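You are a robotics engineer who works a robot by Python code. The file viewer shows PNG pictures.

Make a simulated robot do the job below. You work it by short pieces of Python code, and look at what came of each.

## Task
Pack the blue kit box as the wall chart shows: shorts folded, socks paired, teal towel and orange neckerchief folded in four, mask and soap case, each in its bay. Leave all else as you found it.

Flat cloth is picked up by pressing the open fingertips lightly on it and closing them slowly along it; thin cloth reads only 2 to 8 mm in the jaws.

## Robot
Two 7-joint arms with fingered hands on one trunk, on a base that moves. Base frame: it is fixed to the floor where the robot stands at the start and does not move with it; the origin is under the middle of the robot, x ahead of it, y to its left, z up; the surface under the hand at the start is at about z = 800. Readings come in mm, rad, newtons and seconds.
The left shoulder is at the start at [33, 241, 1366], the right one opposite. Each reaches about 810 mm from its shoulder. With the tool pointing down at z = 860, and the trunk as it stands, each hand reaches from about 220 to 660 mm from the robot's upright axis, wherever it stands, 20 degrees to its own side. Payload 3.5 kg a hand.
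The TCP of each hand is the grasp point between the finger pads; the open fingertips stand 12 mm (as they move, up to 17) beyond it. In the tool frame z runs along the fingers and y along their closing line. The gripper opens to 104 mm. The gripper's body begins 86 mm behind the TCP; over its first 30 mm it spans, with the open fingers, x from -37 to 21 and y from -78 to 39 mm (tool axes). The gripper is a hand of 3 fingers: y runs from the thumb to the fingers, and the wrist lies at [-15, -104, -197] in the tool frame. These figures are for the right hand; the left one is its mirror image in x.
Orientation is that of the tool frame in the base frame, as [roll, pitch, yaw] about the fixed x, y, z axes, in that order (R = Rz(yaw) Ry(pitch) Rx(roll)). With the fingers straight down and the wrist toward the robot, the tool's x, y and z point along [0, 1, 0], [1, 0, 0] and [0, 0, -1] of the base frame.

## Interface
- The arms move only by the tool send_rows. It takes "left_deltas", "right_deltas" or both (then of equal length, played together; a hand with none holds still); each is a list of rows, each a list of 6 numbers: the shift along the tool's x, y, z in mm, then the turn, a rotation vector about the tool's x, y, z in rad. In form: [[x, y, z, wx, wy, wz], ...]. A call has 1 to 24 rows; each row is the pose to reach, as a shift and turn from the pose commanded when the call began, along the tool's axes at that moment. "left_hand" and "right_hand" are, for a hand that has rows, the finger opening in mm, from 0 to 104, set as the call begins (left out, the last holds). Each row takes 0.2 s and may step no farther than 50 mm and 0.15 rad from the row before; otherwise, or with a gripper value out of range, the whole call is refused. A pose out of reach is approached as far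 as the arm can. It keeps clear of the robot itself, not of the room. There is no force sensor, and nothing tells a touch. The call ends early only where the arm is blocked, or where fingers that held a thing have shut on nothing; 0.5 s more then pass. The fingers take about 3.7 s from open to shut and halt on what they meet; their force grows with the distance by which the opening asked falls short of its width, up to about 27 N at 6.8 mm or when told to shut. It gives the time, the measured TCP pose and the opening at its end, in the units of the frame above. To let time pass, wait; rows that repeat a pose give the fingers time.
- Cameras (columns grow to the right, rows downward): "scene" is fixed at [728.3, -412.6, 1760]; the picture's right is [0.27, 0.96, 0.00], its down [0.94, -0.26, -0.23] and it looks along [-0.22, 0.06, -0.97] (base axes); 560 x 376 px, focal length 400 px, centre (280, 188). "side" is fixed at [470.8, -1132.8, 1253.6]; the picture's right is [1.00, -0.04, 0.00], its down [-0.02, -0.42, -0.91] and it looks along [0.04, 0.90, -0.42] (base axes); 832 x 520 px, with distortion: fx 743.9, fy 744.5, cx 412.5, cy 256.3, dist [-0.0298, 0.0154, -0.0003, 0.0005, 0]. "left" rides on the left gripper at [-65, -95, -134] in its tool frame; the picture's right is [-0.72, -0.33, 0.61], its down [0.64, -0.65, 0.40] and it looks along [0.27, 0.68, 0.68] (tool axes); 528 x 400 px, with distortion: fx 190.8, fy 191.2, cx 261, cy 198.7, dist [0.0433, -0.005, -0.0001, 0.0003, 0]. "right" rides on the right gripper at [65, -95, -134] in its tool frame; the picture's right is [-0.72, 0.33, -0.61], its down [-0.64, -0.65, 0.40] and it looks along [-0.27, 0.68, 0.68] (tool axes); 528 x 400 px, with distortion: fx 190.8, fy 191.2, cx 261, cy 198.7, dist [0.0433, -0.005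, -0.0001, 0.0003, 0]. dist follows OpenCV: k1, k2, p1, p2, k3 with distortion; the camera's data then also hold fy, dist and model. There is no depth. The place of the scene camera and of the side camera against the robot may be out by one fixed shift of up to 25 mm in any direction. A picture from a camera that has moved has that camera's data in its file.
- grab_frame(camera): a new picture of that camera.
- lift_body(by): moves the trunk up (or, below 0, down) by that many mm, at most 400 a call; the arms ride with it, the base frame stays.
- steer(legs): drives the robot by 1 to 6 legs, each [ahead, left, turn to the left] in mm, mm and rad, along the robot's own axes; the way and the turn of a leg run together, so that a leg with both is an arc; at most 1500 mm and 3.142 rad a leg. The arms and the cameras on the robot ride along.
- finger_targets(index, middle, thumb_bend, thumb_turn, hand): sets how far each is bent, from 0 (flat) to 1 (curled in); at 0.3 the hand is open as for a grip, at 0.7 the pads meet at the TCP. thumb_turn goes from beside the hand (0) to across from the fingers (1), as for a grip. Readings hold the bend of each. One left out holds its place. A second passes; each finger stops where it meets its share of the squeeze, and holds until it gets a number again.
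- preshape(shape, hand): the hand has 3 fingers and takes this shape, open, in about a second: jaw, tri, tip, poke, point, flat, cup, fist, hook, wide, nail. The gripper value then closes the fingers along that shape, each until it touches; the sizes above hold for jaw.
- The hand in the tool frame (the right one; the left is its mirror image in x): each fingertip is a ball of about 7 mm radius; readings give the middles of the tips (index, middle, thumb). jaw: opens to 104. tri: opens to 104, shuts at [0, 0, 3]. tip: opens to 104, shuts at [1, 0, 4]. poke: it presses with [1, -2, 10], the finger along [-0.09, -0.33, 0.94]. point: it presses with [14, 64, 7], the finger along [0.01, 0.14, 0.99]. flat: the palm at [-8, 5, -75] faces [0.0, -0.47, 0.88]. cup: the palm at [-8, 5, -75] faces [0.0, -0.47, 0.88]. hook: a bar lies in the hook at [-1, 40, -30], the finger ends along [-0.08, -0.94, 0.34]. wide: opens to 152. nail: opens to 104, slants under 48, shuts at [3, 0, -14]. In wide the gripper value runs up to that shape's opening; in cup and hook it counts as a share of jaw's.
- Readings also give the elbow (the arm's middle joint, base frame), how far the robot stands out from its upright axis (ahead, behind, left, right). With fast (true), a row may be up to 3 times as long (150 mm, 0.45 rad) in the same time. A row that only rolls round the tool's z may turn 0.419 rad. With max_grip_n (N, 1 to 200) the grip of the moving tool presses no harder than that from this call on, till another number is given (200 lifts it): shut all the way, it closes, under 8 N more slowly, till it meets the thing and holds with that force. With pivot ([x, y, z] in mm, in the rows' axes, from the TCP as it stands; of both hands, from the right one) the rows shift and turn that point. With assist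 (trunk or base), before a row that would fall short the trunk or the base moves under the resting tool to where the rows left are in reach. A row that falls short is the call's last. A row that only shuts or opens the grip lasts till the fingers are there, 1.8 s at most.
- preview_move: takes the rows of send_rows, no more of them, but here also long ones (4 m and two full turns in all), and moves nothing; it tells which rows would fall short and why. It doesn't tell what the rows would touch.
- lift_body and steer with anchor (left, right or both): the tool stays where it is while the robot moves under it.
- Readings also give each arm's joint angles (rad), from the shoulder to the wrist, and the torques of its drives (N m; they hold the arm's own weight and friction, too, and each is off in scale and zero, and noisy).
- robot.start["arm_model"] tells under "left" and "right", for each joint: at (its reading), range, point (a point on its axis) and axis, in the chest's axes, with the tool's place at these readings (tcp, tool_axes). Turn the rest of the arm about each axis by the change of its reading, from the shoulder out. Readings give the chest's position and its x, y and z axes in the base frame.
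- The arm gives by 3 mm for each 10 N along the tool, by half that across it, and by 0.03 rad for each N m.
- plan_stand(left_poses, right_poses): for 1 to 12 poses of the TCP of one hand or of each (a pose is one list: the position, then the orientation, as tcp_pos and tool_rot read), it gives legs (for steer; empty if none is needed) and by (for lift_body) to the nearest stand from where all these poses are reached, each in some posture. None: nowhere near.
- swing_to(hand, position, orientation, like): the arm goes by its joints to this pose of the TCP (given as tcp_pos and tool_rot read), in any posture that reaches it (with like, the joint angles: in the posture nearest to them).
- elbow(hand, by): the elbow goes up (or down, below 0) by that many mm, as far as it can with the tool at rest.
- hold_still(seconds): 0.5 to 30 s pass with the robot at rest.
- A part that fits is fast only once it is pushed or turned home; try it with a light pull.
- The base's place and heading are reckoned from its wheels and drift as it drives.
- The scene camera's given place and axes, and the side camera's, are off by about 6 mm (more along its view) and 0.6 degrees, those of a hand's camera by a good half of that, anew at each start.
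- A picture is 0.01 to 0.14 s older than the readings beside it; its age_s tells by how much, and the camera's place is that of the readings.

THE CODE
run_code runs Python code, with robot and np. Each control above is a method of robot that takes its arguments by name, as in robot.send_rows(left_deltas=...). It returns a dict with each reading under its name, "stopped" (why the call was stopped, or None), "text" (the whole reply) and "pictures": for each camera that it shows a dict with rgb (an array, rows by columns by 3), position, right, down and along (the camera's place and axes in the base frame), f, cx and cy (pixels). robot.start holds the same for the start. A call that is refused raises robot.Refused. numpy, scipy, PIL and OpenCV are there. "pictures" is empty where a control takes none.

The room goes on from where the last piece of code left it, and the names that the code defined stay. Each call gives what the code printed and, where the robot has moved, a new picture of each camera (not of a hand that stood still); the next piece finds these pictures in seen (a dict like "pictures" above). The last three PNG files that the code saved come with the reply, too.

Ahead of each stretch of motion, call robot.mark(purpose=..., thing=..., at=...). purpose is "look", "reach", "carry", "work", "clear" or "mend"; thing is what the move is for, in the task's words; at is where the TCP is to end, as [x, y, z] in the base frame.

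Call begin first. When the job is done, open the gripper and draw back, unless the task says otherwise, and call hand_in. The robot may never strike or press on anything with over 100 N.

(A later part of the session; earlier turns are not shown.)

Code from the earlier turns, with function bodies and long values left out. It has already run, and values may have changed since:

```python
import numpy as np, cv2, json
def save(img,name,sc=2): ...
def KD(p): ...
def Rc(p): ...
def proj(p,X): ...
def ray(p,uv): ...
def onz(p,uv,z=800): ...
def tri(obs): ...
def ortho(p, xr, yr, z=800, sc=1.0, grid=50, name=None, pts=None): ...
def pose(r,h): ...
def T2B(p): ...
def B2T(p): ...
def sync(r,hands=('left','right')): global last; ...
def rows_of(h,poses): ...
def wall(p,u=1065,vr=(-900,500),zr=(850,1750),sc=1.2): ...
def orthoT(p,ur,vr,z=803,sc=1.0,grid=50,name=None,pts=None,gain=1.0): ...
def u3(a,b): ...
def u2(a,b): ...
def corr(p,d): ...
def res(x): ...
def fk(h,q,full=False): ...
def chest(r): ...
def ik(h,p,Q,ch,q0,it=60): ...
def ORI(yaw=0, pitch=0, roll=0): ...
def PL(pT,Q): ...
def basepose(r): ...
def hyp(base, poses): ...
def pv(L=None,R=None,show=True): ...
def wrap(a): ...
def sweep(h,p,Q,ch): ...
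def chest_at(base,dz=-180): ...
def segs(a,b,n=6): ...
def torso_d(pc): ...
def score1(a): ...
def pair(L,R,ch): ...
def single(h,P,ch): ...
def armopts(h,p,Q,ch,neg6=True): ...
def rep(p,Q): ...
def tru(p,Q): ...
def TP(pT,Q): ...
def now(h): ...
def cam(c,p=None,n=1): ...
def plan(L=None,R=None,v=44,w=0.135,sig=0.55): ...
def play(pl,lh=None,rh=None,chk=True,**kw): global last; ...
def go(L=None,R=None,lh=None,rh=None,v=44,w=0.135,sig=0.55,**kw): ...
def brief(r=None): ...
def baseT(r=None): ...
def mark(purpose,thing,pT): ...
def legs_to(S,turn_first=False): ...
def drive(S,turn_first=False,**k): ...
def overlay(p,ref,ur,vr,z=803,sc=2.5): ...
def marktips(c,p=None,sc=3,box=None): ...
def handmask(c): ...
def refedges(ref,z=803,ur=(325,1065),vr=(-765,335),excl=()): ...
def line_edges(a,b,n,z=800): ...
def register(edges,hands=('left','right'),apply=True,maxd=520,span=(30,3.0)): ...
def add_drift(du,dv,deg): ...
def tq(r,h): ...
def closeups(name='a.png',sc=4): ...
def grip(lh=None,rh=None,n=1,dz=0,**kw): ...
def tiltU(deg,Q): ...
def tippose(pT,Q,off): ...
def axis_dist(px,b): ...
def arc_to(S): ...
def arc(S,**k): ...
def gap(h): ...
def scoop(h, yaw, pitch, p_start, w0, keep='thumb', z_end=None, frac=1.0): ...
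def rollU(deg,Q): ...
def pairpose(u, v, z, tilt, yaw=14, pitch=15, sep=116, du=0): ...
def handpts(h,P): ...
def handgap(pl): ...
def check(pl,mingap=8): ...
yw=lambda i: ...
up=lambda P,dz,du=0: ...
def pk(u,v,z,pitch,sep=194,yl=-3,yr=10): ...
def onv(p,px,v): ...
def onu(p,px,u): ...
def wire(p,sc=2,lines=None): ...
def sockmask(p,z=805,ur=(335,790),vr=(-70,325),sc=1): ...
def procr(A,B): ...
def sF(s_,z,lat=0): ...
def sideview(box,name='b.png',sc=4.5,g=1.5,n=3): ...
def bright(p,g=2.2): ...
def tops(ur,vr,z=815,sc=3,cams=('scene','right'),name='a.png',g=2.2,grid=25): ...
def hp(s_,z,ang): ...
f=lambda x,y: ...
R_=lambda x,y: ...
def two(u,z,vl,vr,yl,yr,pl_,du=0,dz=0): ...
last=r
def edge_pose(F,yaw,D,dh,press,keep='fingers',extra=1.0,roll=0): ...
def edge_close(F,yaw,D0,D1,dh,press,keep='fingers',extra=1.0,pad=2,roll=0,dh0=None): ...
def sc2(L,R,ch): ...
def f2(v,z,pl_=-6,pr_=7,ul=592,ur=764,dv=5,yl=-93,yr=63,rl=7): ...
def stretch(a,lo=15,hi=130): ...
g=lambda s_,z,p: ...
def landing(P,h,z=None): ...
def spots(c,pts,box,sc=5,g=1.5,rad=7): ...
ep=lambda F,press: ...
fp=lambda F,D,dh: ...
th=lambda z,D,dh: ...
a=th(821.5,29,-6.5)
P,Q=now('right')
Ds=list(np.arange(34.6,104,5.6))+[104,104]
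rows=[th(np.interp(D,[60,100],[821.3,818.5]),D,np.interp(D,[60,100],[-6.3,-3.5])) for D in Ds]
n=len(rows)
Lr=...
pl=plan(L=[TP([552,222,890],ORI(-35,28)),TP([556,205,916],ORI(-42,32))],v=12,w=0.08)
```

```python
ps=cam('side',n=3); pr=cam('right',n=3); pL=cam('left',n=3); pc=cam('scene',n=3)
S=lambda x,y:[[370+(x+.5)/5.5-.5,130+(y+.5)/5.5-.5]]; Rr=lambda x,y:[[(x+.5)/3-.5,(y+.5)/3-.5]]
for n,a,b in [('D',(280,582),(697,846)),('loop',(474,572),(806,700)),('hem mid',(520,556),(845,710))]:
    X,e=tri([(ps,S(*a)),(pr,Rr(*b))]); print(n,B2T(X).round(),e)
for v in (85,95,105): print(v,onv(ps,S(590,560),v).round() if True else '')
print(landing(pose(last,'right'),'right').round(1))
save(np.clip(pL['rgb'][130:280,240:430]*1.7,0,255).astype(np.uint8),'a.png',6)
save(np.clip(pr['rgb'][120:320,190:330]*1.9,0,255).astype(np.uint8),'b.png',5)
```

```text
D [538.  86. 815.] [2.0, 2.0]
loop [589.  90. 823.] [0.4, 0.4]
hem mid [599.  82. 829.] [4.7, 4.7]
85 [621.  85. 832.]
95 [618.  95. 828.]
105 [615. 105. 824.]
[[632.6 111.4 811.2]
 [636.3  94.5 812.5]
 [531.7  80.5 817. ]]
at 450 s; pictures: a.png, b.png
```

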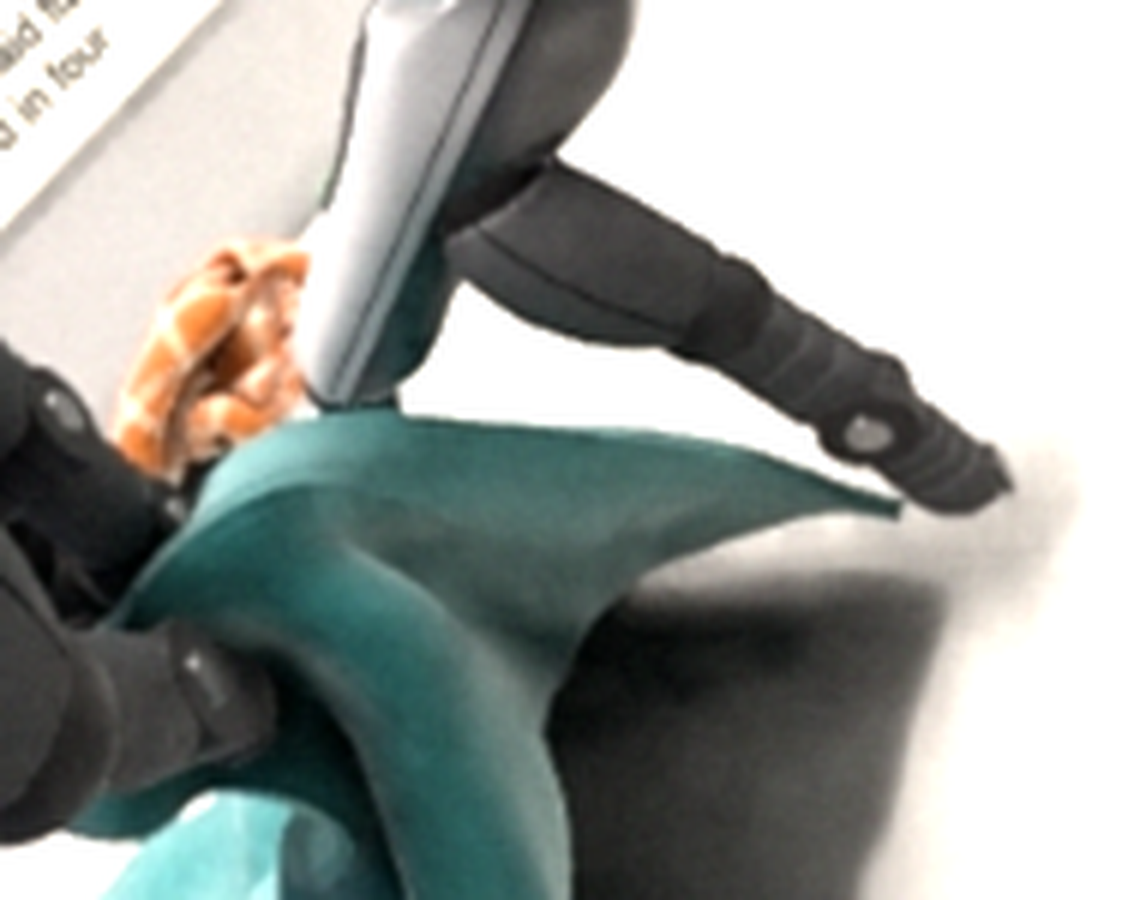

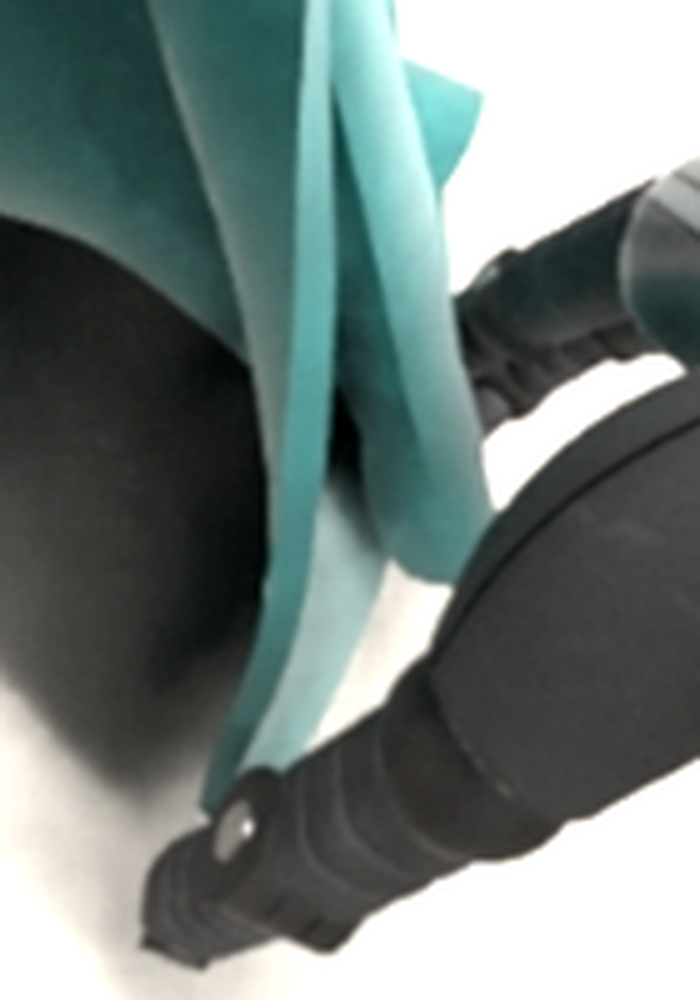

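```python
fp=lambda F,D,dh: edge_pose(F,14,D,dh,0,keep='fingers',extra=0)
Rw=[fp([631,103,818],100,-1),fp([600,102,819],80,1),fp([566,100,824],62,4)]
Lw=[TP([555,206,914],ORI(-42,32)),TP([540,215,905],ORI(-40,33)),TP([515,236,875],ORI(-36,35))]
pl=plan(L=Lw,R=Rw,v=[6,8,9],sig=0.4); print(len(pl['left']),handgap(pl).round(),check(pl))
play(pl,rh=48); brief(); print(landing(pose(last,'right'),'right').round(1))
sideview((370,130,620,275),'b.png',sc=5.5,g=1.8)
save(np.clip(cam('right',n=2)['rgb'][0:330,0:330]*1.6,0,255).astype(np.uint8),'a.png',3)
```

```text
10 [57. 61. 66. 70. 74. 79. 84. 88. 91. 92.] True
t 452.6 stopped None
  left T [515.3 235.5 874.4] w 0.0 err [ 0.3 -0.5 -0.6] 0.002 tipz [866.7 865.4 859.4] q [-0.19  0.67 -0.55  2.06 -0.06 -0.21  0.46] elbow [ 151.  537. 1036.]
  right T [535.8  91.6 824.9] w 21.4 err [ 0.1 -0.8 -0.9] 0.005 tipz [814.6 816.2 813.7] q [ 0.3   0.28 -0.97  1.86 -0.15 -1.24  0.81] elbow [ 272. -182.  994.]
  base [144.8 119.7  -0. ] chest z 1280.9
[[550.4 100.8 821.6]
 [555.5  84.5 823.2]
 [518.2  86.9 820.7]]
at 453 s; pictures: scene, right, left, side, b.png, a.png
```

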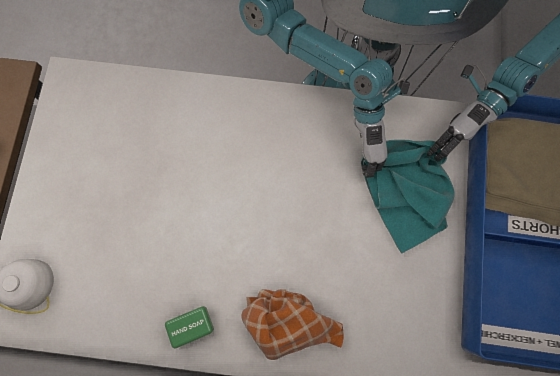

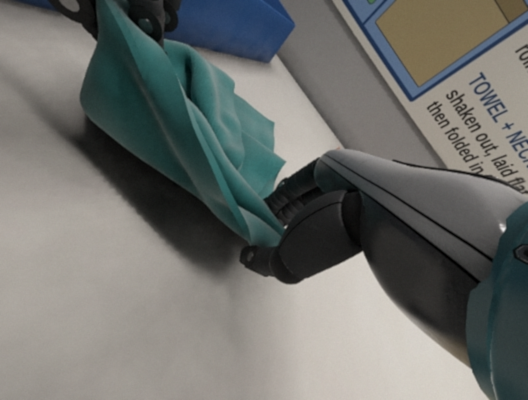

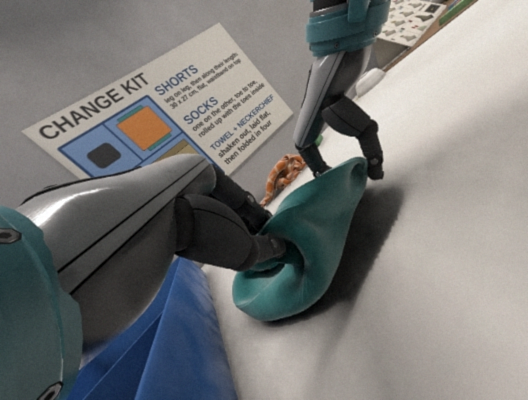

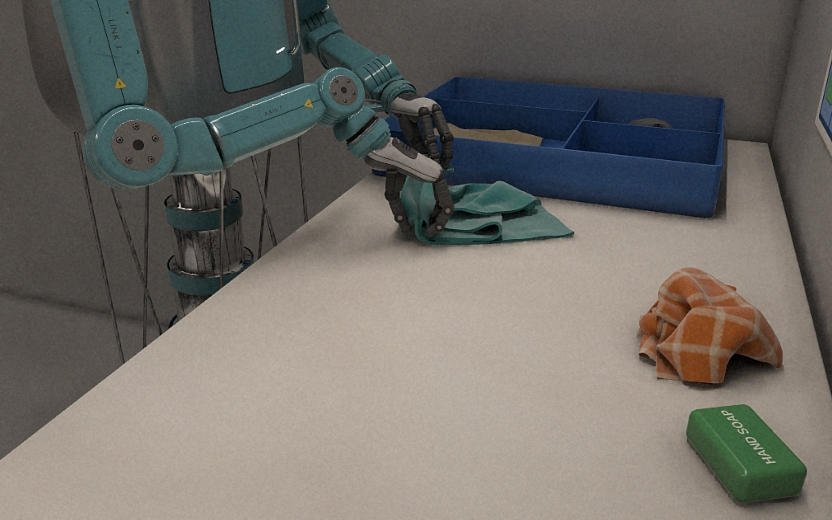

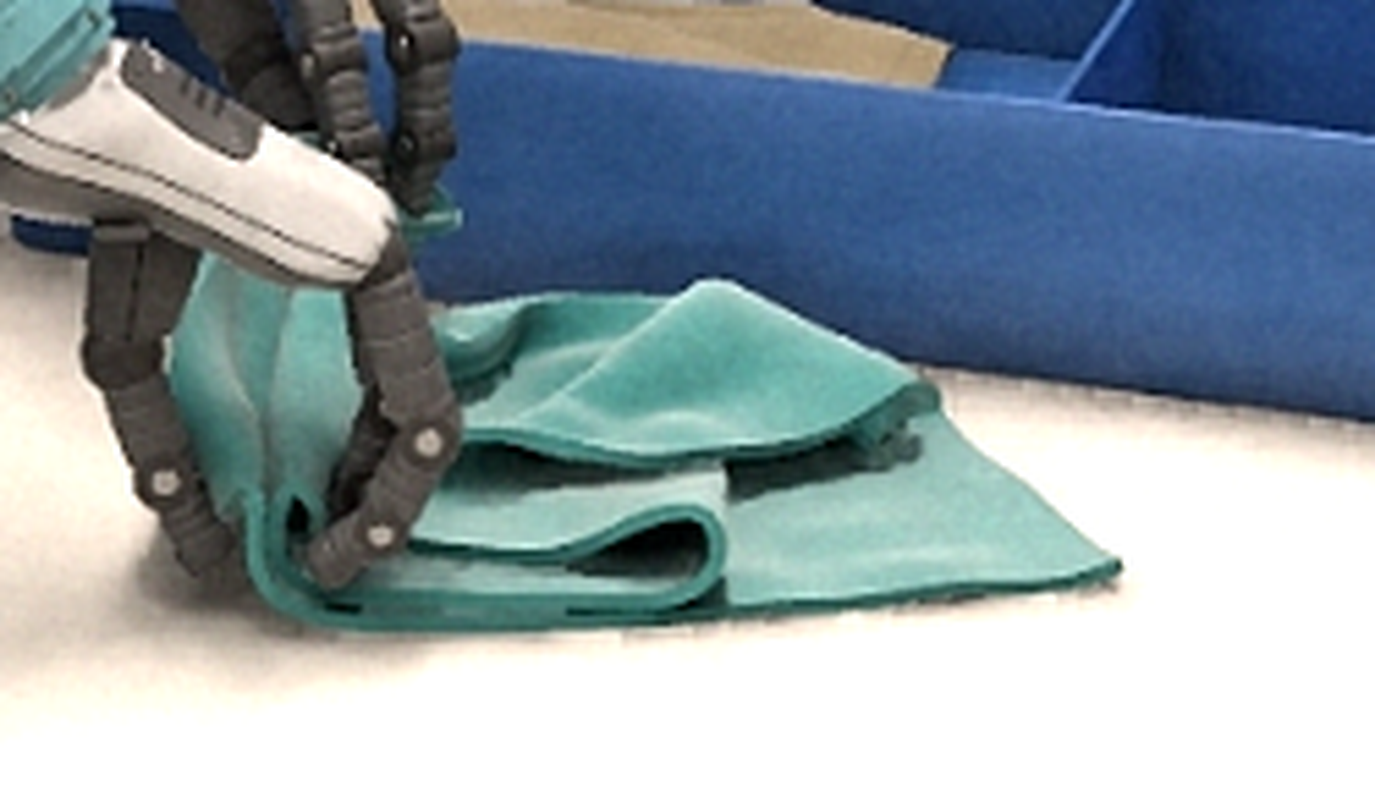

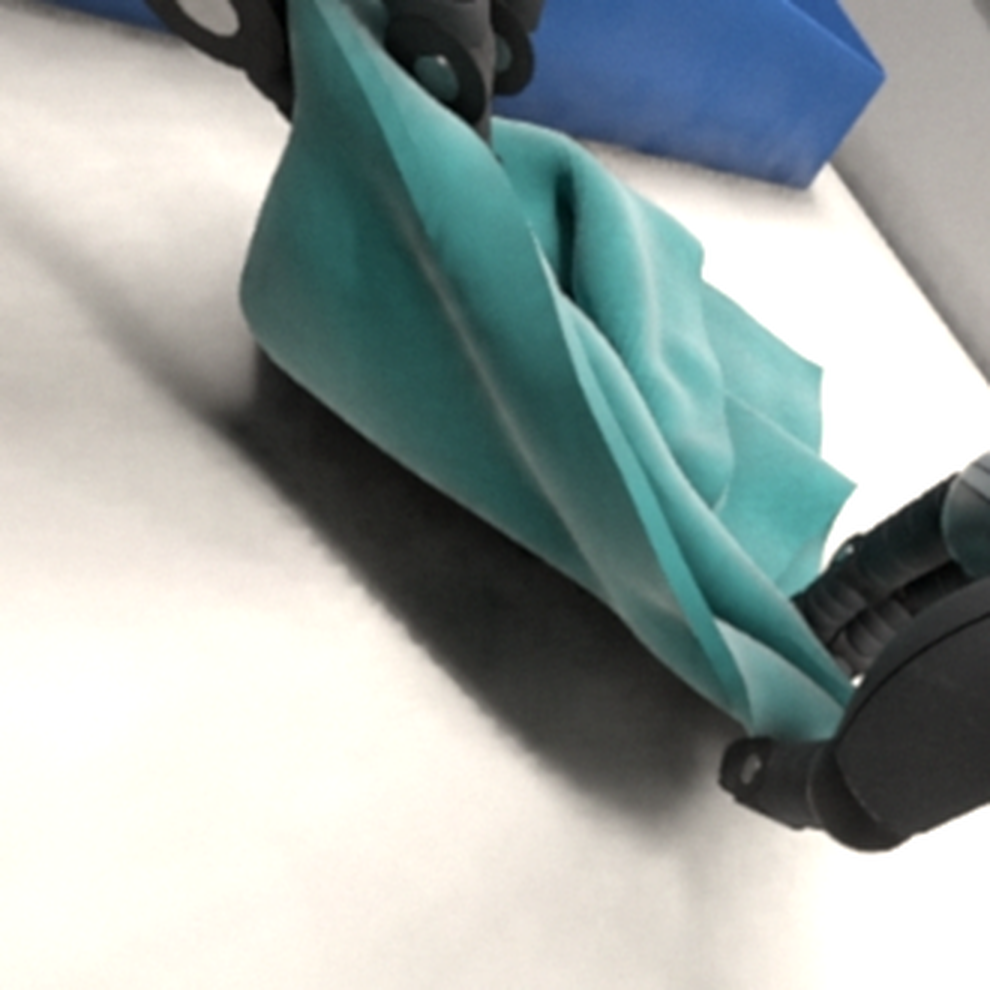

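```python
ps=cam('side',n=4); pr=cam('right',n=4); pL=cam('left',n=4); pc=cam('scene',n=4)
save(np.clip(ps['rgb'][190:255,385:460]*2.0,0,255).astype(np.uint8),'a.png',14)
save(np.clip(pr['rgb'][160:290,190:320]*2.0,0,255).astype(np.uint8),'b.png',7)
save(np.clip(pL['rgb'][130:250,280:400]*2.0,0,255).astype(np.uint8),'c.png',7)
```

```text
at 453 s; pictures: a.png, b.png, c.png
```

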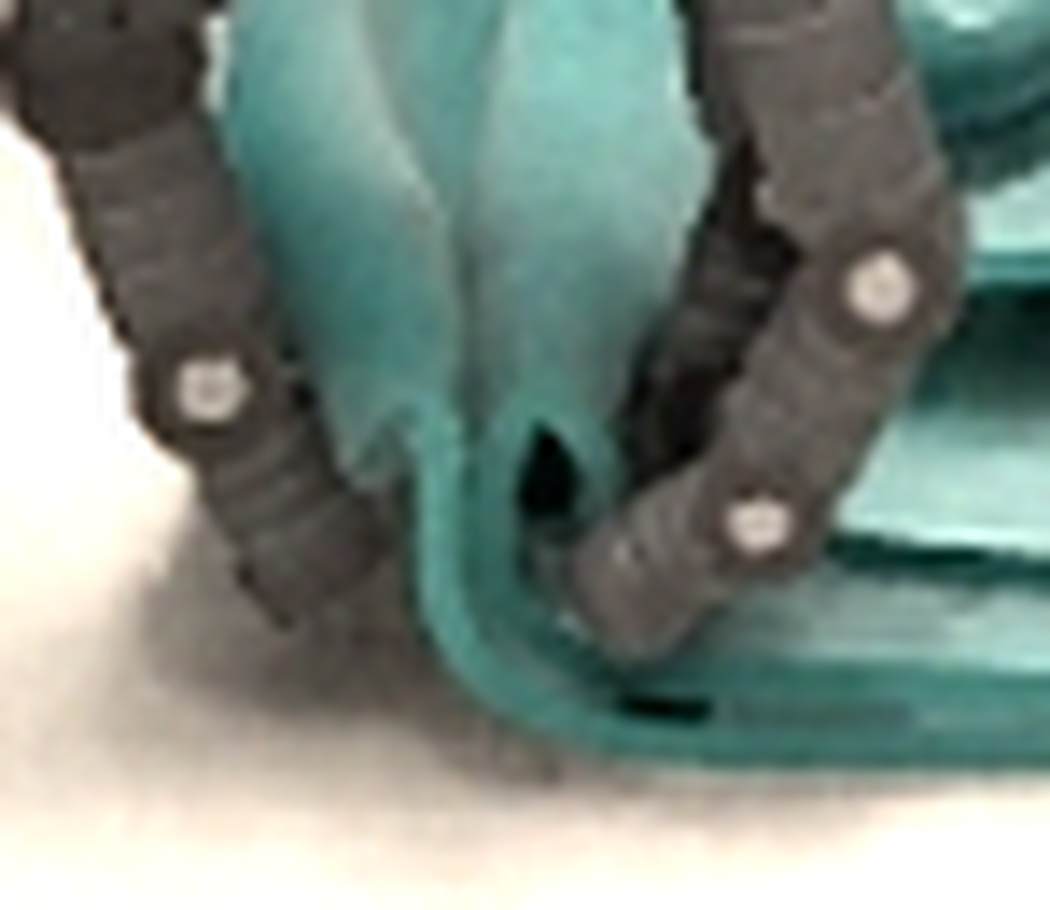

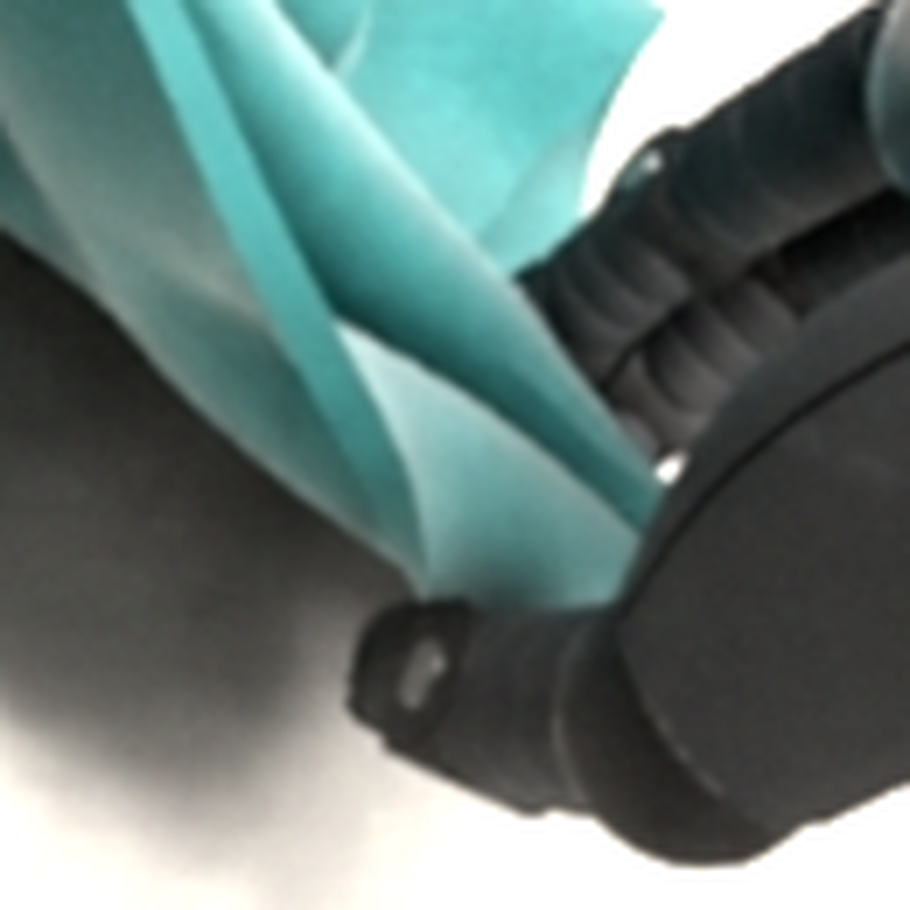

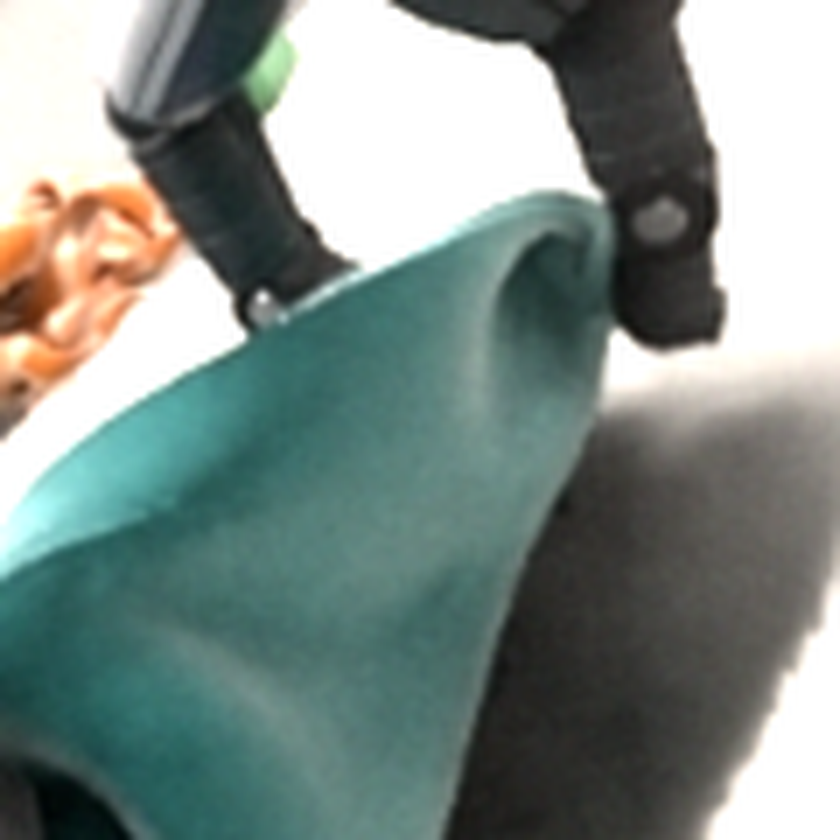

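```python
P,Q=now('right')
mark('reach','teal towel',P+[-3,15,-5])
go(R=[TP(P+[0,0,-4],ORI(14,0)),TP(P+[-3,15,-6],ORI(14,0))],rh=30,v=[3,5],sig=0.3); brief(); print(landing(pose(last,'right'),'right').round(1))
ps=cam('side',n=4); pr=cam('right',n=4)
save(np.clip(ps['rgb'][190:255,380:470]*2.0,0,255).astype(np.uint8),'a.png',12)
save(np.clip(pr['rgb'][160:300,190:330]*2.0,0,255).astype(np.uint8),'b.png',6)
```

```text
t 454.0 stopped None
  left T [515.  235.8 874.6] w 0.0 err [ 0.  -0.2 -0.4] 0.002 tipz [866.9 865.6 859.6] q [-0.19  0.68 -0.55  2.06 -0.06 -0.21  0.46] elbow [ 151.  538. 1036.]
  right T [533.1 106.6 818.9] w 30.7 err [ 0.4 -0.8 -0.9] 0.004 tipz [808.  807.6 809.6] q [ 0.34  0.23 -0.99  1.8  -0.11 -1.29  0.81] elbow [ 284. -167.  994.]
  base [144.8 119.7  -0. ] chest z 1280.4
[[553.8 117.8 815. ]
 [556.7 101.  814.6]
 [510.6 100.8 816.6]]
at 454 s; pictures: scene, right, side, a.png, b.png
```

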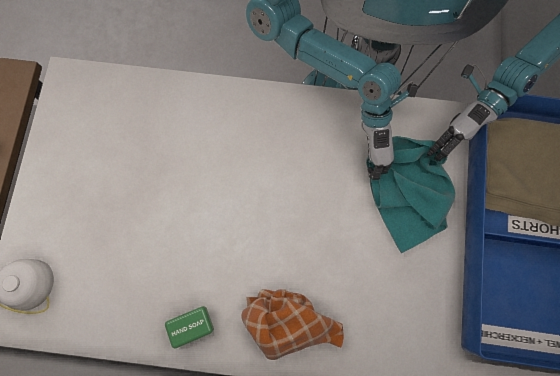

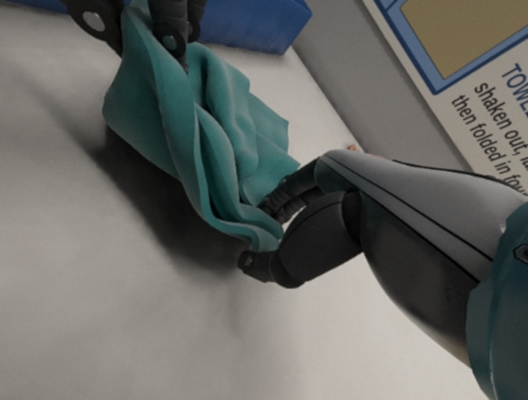

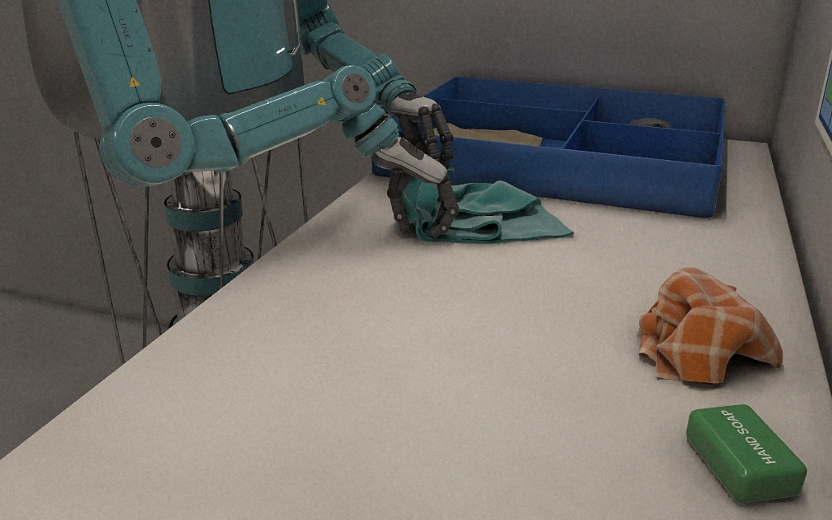

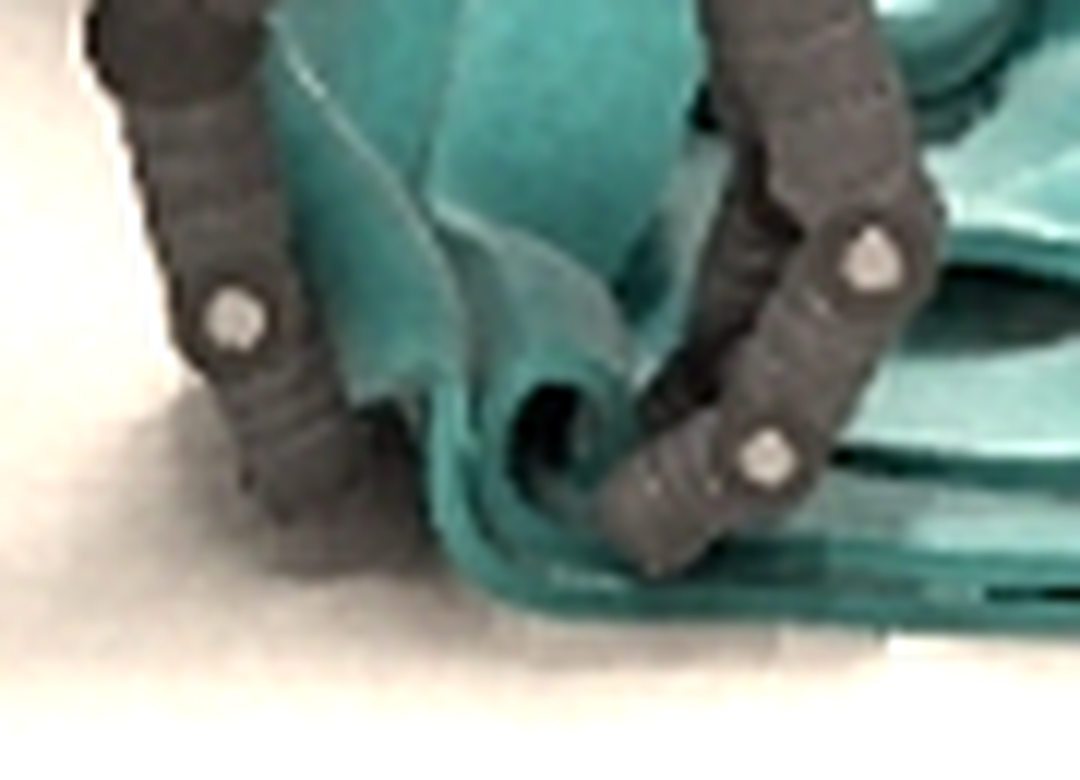

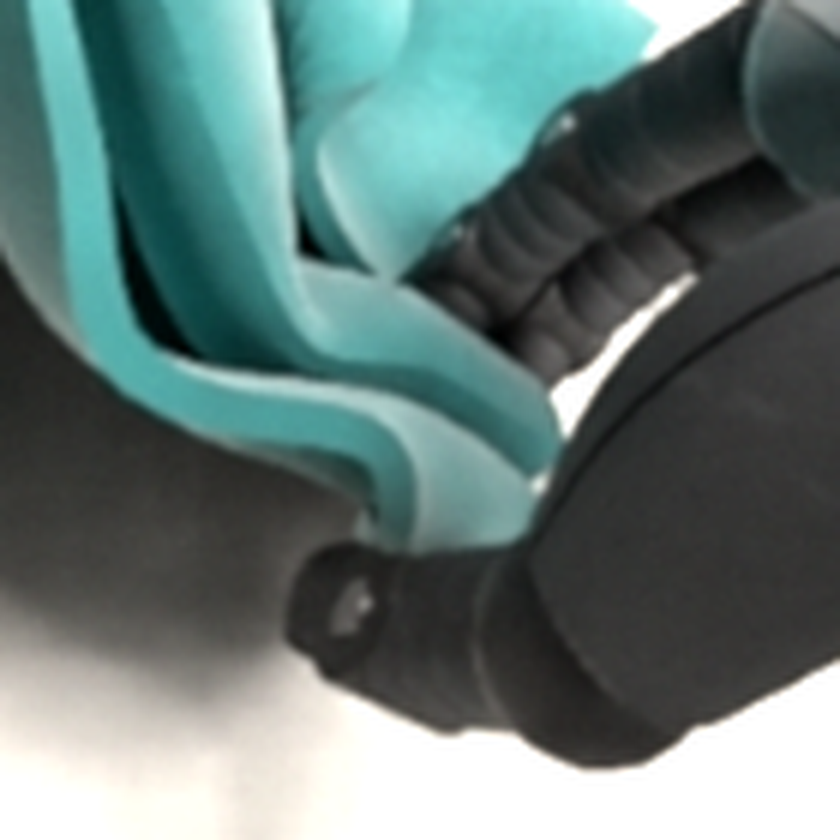

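```python
S=lambda x,y:[[380+(x+.5)/12-.5,190+(y+.5)/12-.5]]; Rr=lambda x,y:[[190+(x+.5)/6-.5,160+(y+.5)/6-.5]]
for n,a,b in [('curl3 top',(550,362),(558,435)),('l4 top',(440,365),(535,500)),('l3 near',(485,420),(535,478))]:
    X,e=tri([(ps,S(*a)),(pr,Rr(*b))]); print(n,B2T(X).round(),e)
for z in (812,820,828): print('A',z,B2T(onz(pr,Rr(392,282),z)[0]).round())
for yaw in (5,-5,-10):
    P=edge_pose([555,110,819],yaw,45,0,0,keep='fingers',extra=0); print(yaw,handgap({'right':[P]}).round(),landing(P,'right').round())
```

```text
curl3 top [541.  98. 835.] [1.3, 1.3]
l4 top [528.  95. 835.] [2.4, 2.4]
l3 near [535.  94. 829.] [3.1, 3.1]
A 812 [558. 127. 812.]
A 820 [550. 128. 820.]
A 828 [542. 130. 828.]
5 [56.] [[555. 116. 819.]
 [555.  99. 819.]
 [509. 106. 820.]]
-5 [33.] [[556. 116. 819.]
 [553.  99. 819.]
 [509. 114. 820.]]
-10 [22.] [[556. 116. 819.]
 [552.  99. 819.]
 [510. 118. 820.]]
at 454 s; pictures: none, as the robot has not moved
```

```python
F=[555,109.5,816.5]
go(R=[edge_pose(F,-2,46,-2,0,keep='fingers',extra=0)],v=5,w=0.1,sig=0.3)
cl=edge_close(F,-2,46,26,-1,0,keep='fingers',extra=0,pad=4,dh0=-2)
play({'right':cl},rh=0,chk=False); brief(); print(gap('left'),gap('right'))
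ps=cam('side',n=4); pr=cam('right',n=4)
save(np.clip(ps['rgb'][190:255,390:480]*2.0,0,255).astype(np.uint8),'a.png',12)
save(np.clip(pr['rgb'][160:300,190:330]*2.0,0,255).astype(np.uint8),'b.png',6)
```

```text
t 457.6 stopped None
  left T [515.  235.8 874.5] w 0.0 err [ 0.  -0.2 -0.5] 0.002 tipz [866.8 865.5 859.5] q [-0.19  0.68 -0.55  2.06 -0.06 -0.21  0.46] elbow [ 151.  538. 1036.]
  right T [542.8 108.9 819.9] w 0.6 err [ 0.6 -1.1 -0.9] 0.005 tipz [808.9 808.3 810.6] q [ 0.32  0.09 -0.93  1.72 -0.25 -1.44  0.97] elbow [ 280. -126.  989.]
  base [144.8 119.7  -0. ] chest z 1280.4
[ 2.4  3.6 15.2 11.9] [ 3.6  7.4 16.7 17.8]
at 458 s; pictures: scene, right, side, a.png, b.png
```

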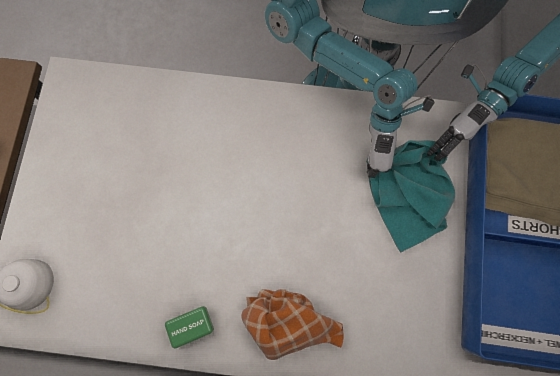

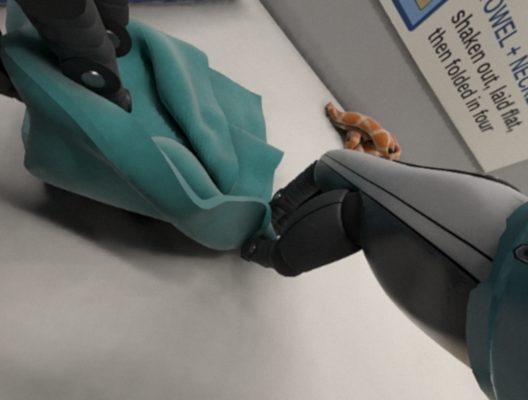

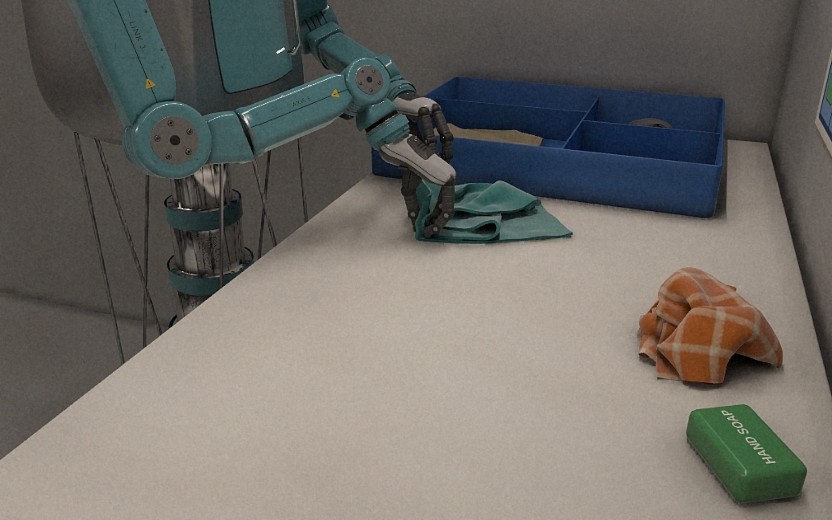

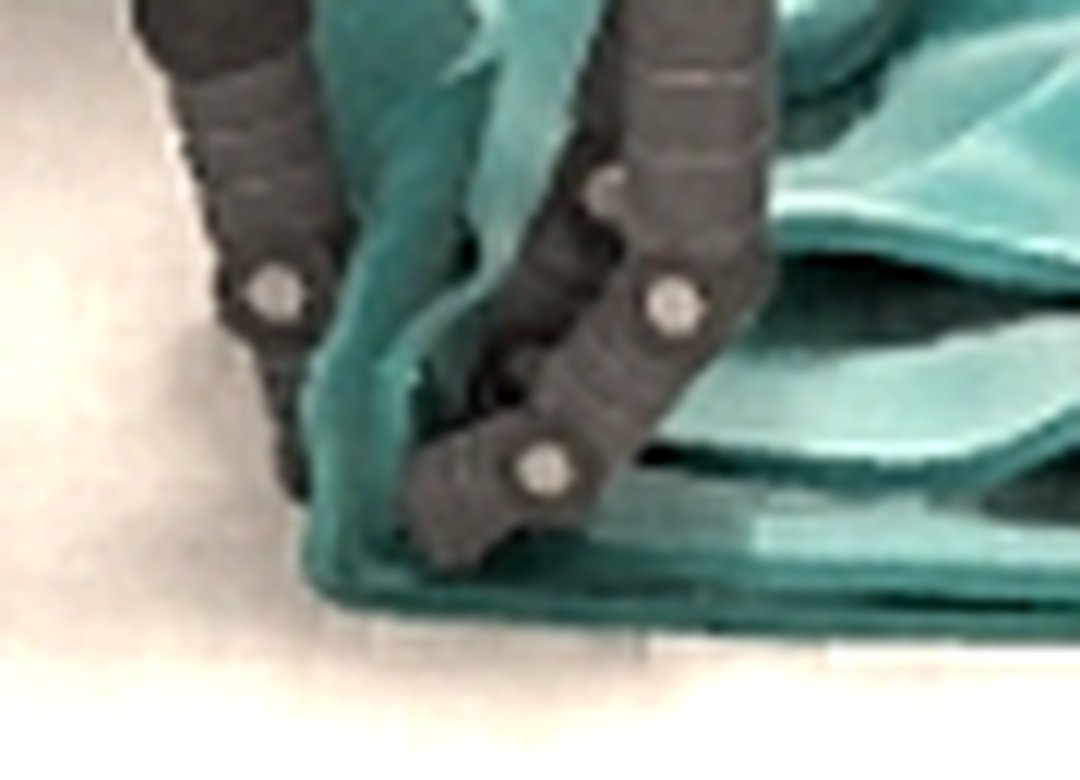

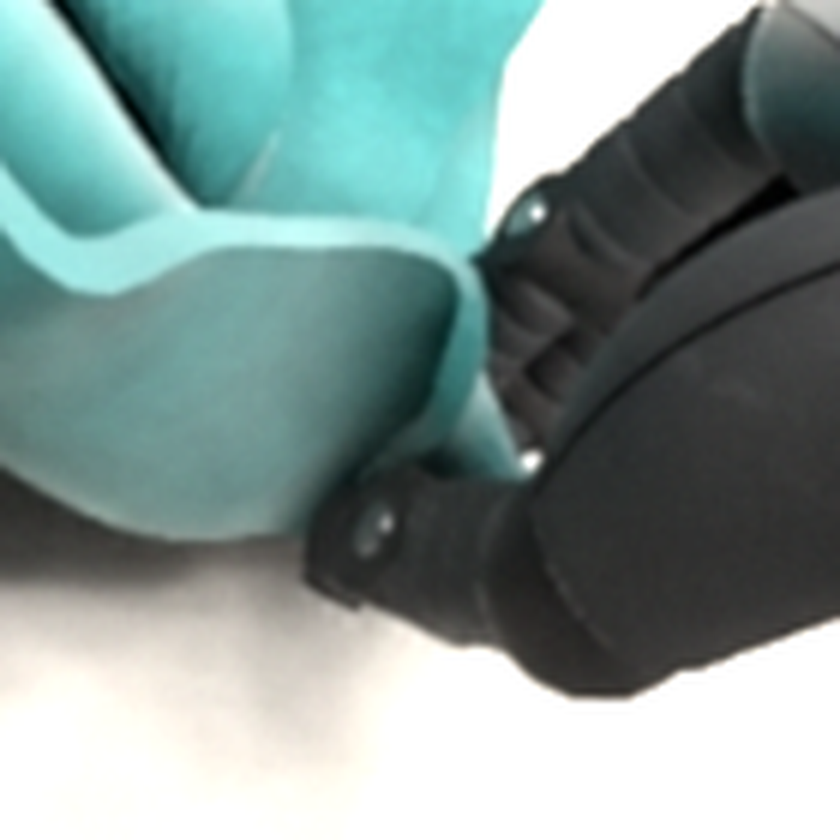

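```python
W=[(TP([535,238,905],ORI(-32,28)),TP([545,98,880],ORI(8,6))),
   two(610,1000,238,90,-24,16,22),
   two(720,1125,238,88,-22,18,28)]
mark('carry','teal towel',[720,163,1125])
go(L=[w[0] for w in W],R=[w[1] for w in W],v=[16,28,28])
brief(); print(gap('left'),gap('right')); sideview((440,0,700,280),'b.png',sc=3.5,g=1.8,n=1)
S=cam('scene',n=2)['rgb'][165:290,340:560]; save(np.clip(S*1.9,0,255).astype(np.uint8),'a.png',6)
```

```text
t 461.6 stopped None
  left T [ 719.4  237.8 1124.8] w 0.0 err [-0.6 -0.2 -0.2] 0.005 tipz [1117.1 1115.  1110.1] q [ 0.8   0.47 -0.55  1.99  0.46 -1.2   0.42] elbow [ 392.  484. 1089.]
  right T [ 721.5   86.8 1123.1] w 0.0 err [ 1.5 -1.2 -1.9] 0.007 tipz [1115.3 1113.6 1107.2] q [ 0.87  0.22 -0.7   1.89  0.18 -1.32  0.56] elbow [ 418. -169. 1085.]
  base [144.8 119.7  -0. ] chest z 1280.8
[ 3.2  3.1 16.2 12.4] [ 4.3  7.3 17.9 17.8]
at 464 s; pictures: scene, right, left, side, b.png, a.png
```

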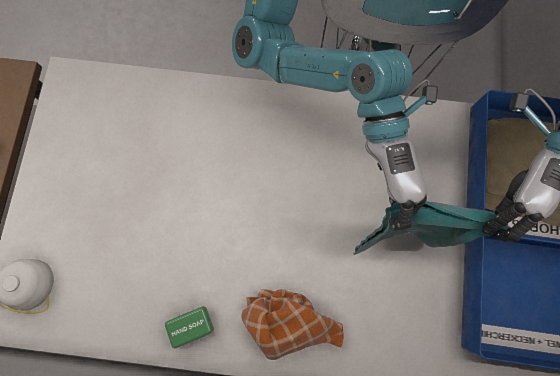

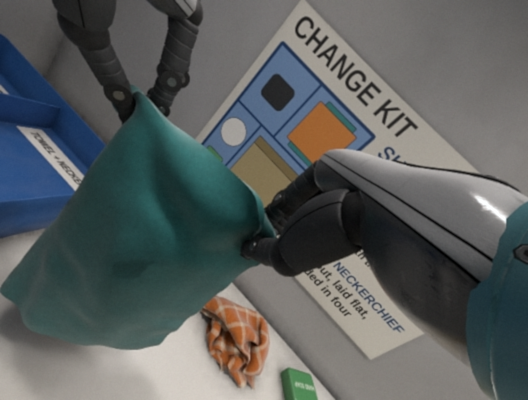

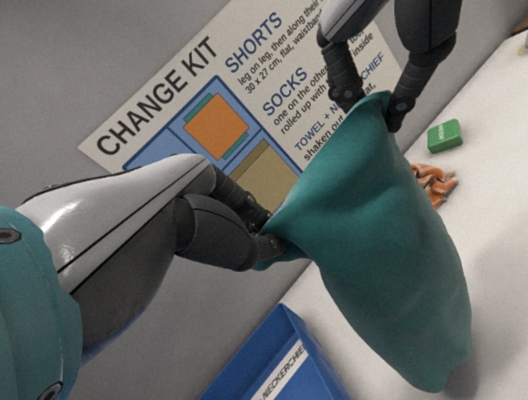

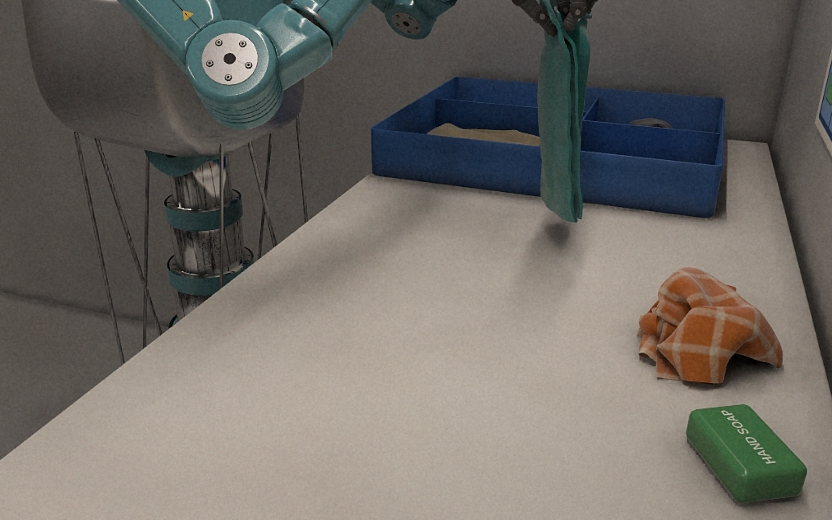

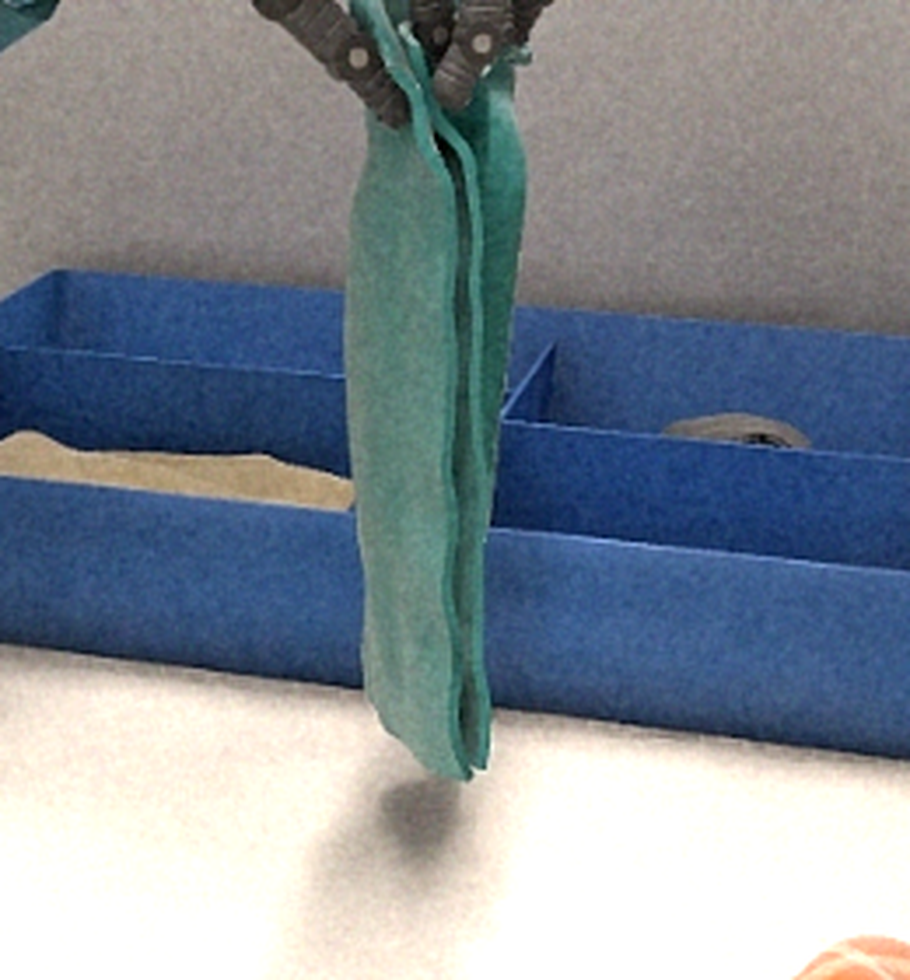

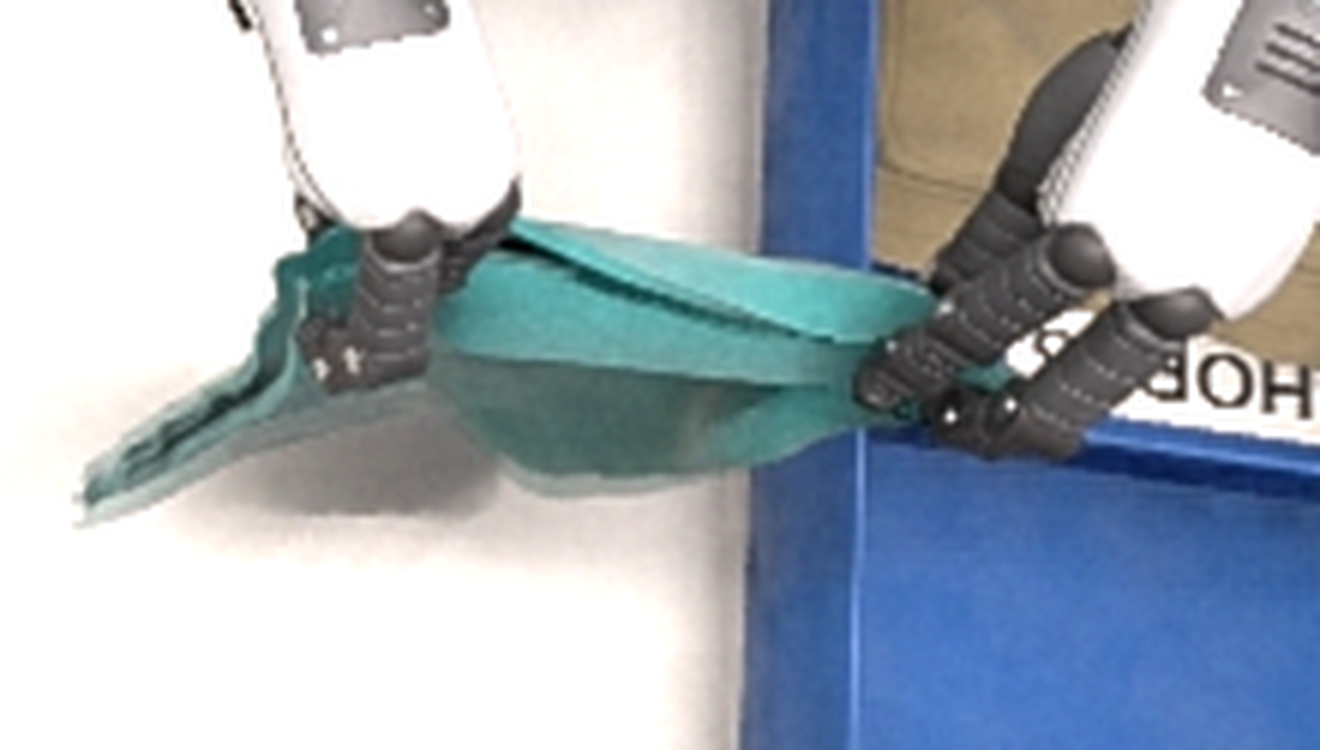

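```python
ps=cam('side',n=3); pc=cam('scene',n=3); pr=cam('right',n=3); pL=cam('left',n=3)
save(np.clip(pr['rgb'][60:400,0:340]*1.6,0,255).astype(np.uint8),'a.png',3)
save(np.clip(pL['rgb'][60:400,200:528]*1.6,0,255).astype(np.uint8),'b.png',3)
save(np.clip(ps['rgb'][0:70,500:620]*2.2,0,255).astype(np.uint8),'c.png',9)
X,e=tri([(ps,[[575,222]]),(pc,[[354,251]])]); print('C',B2T(X).round(),e)
```

```text
C [758.  66. 873.] [0.0, 0.0]
at 465 s; pictures: a.png, b.png, c.png
```

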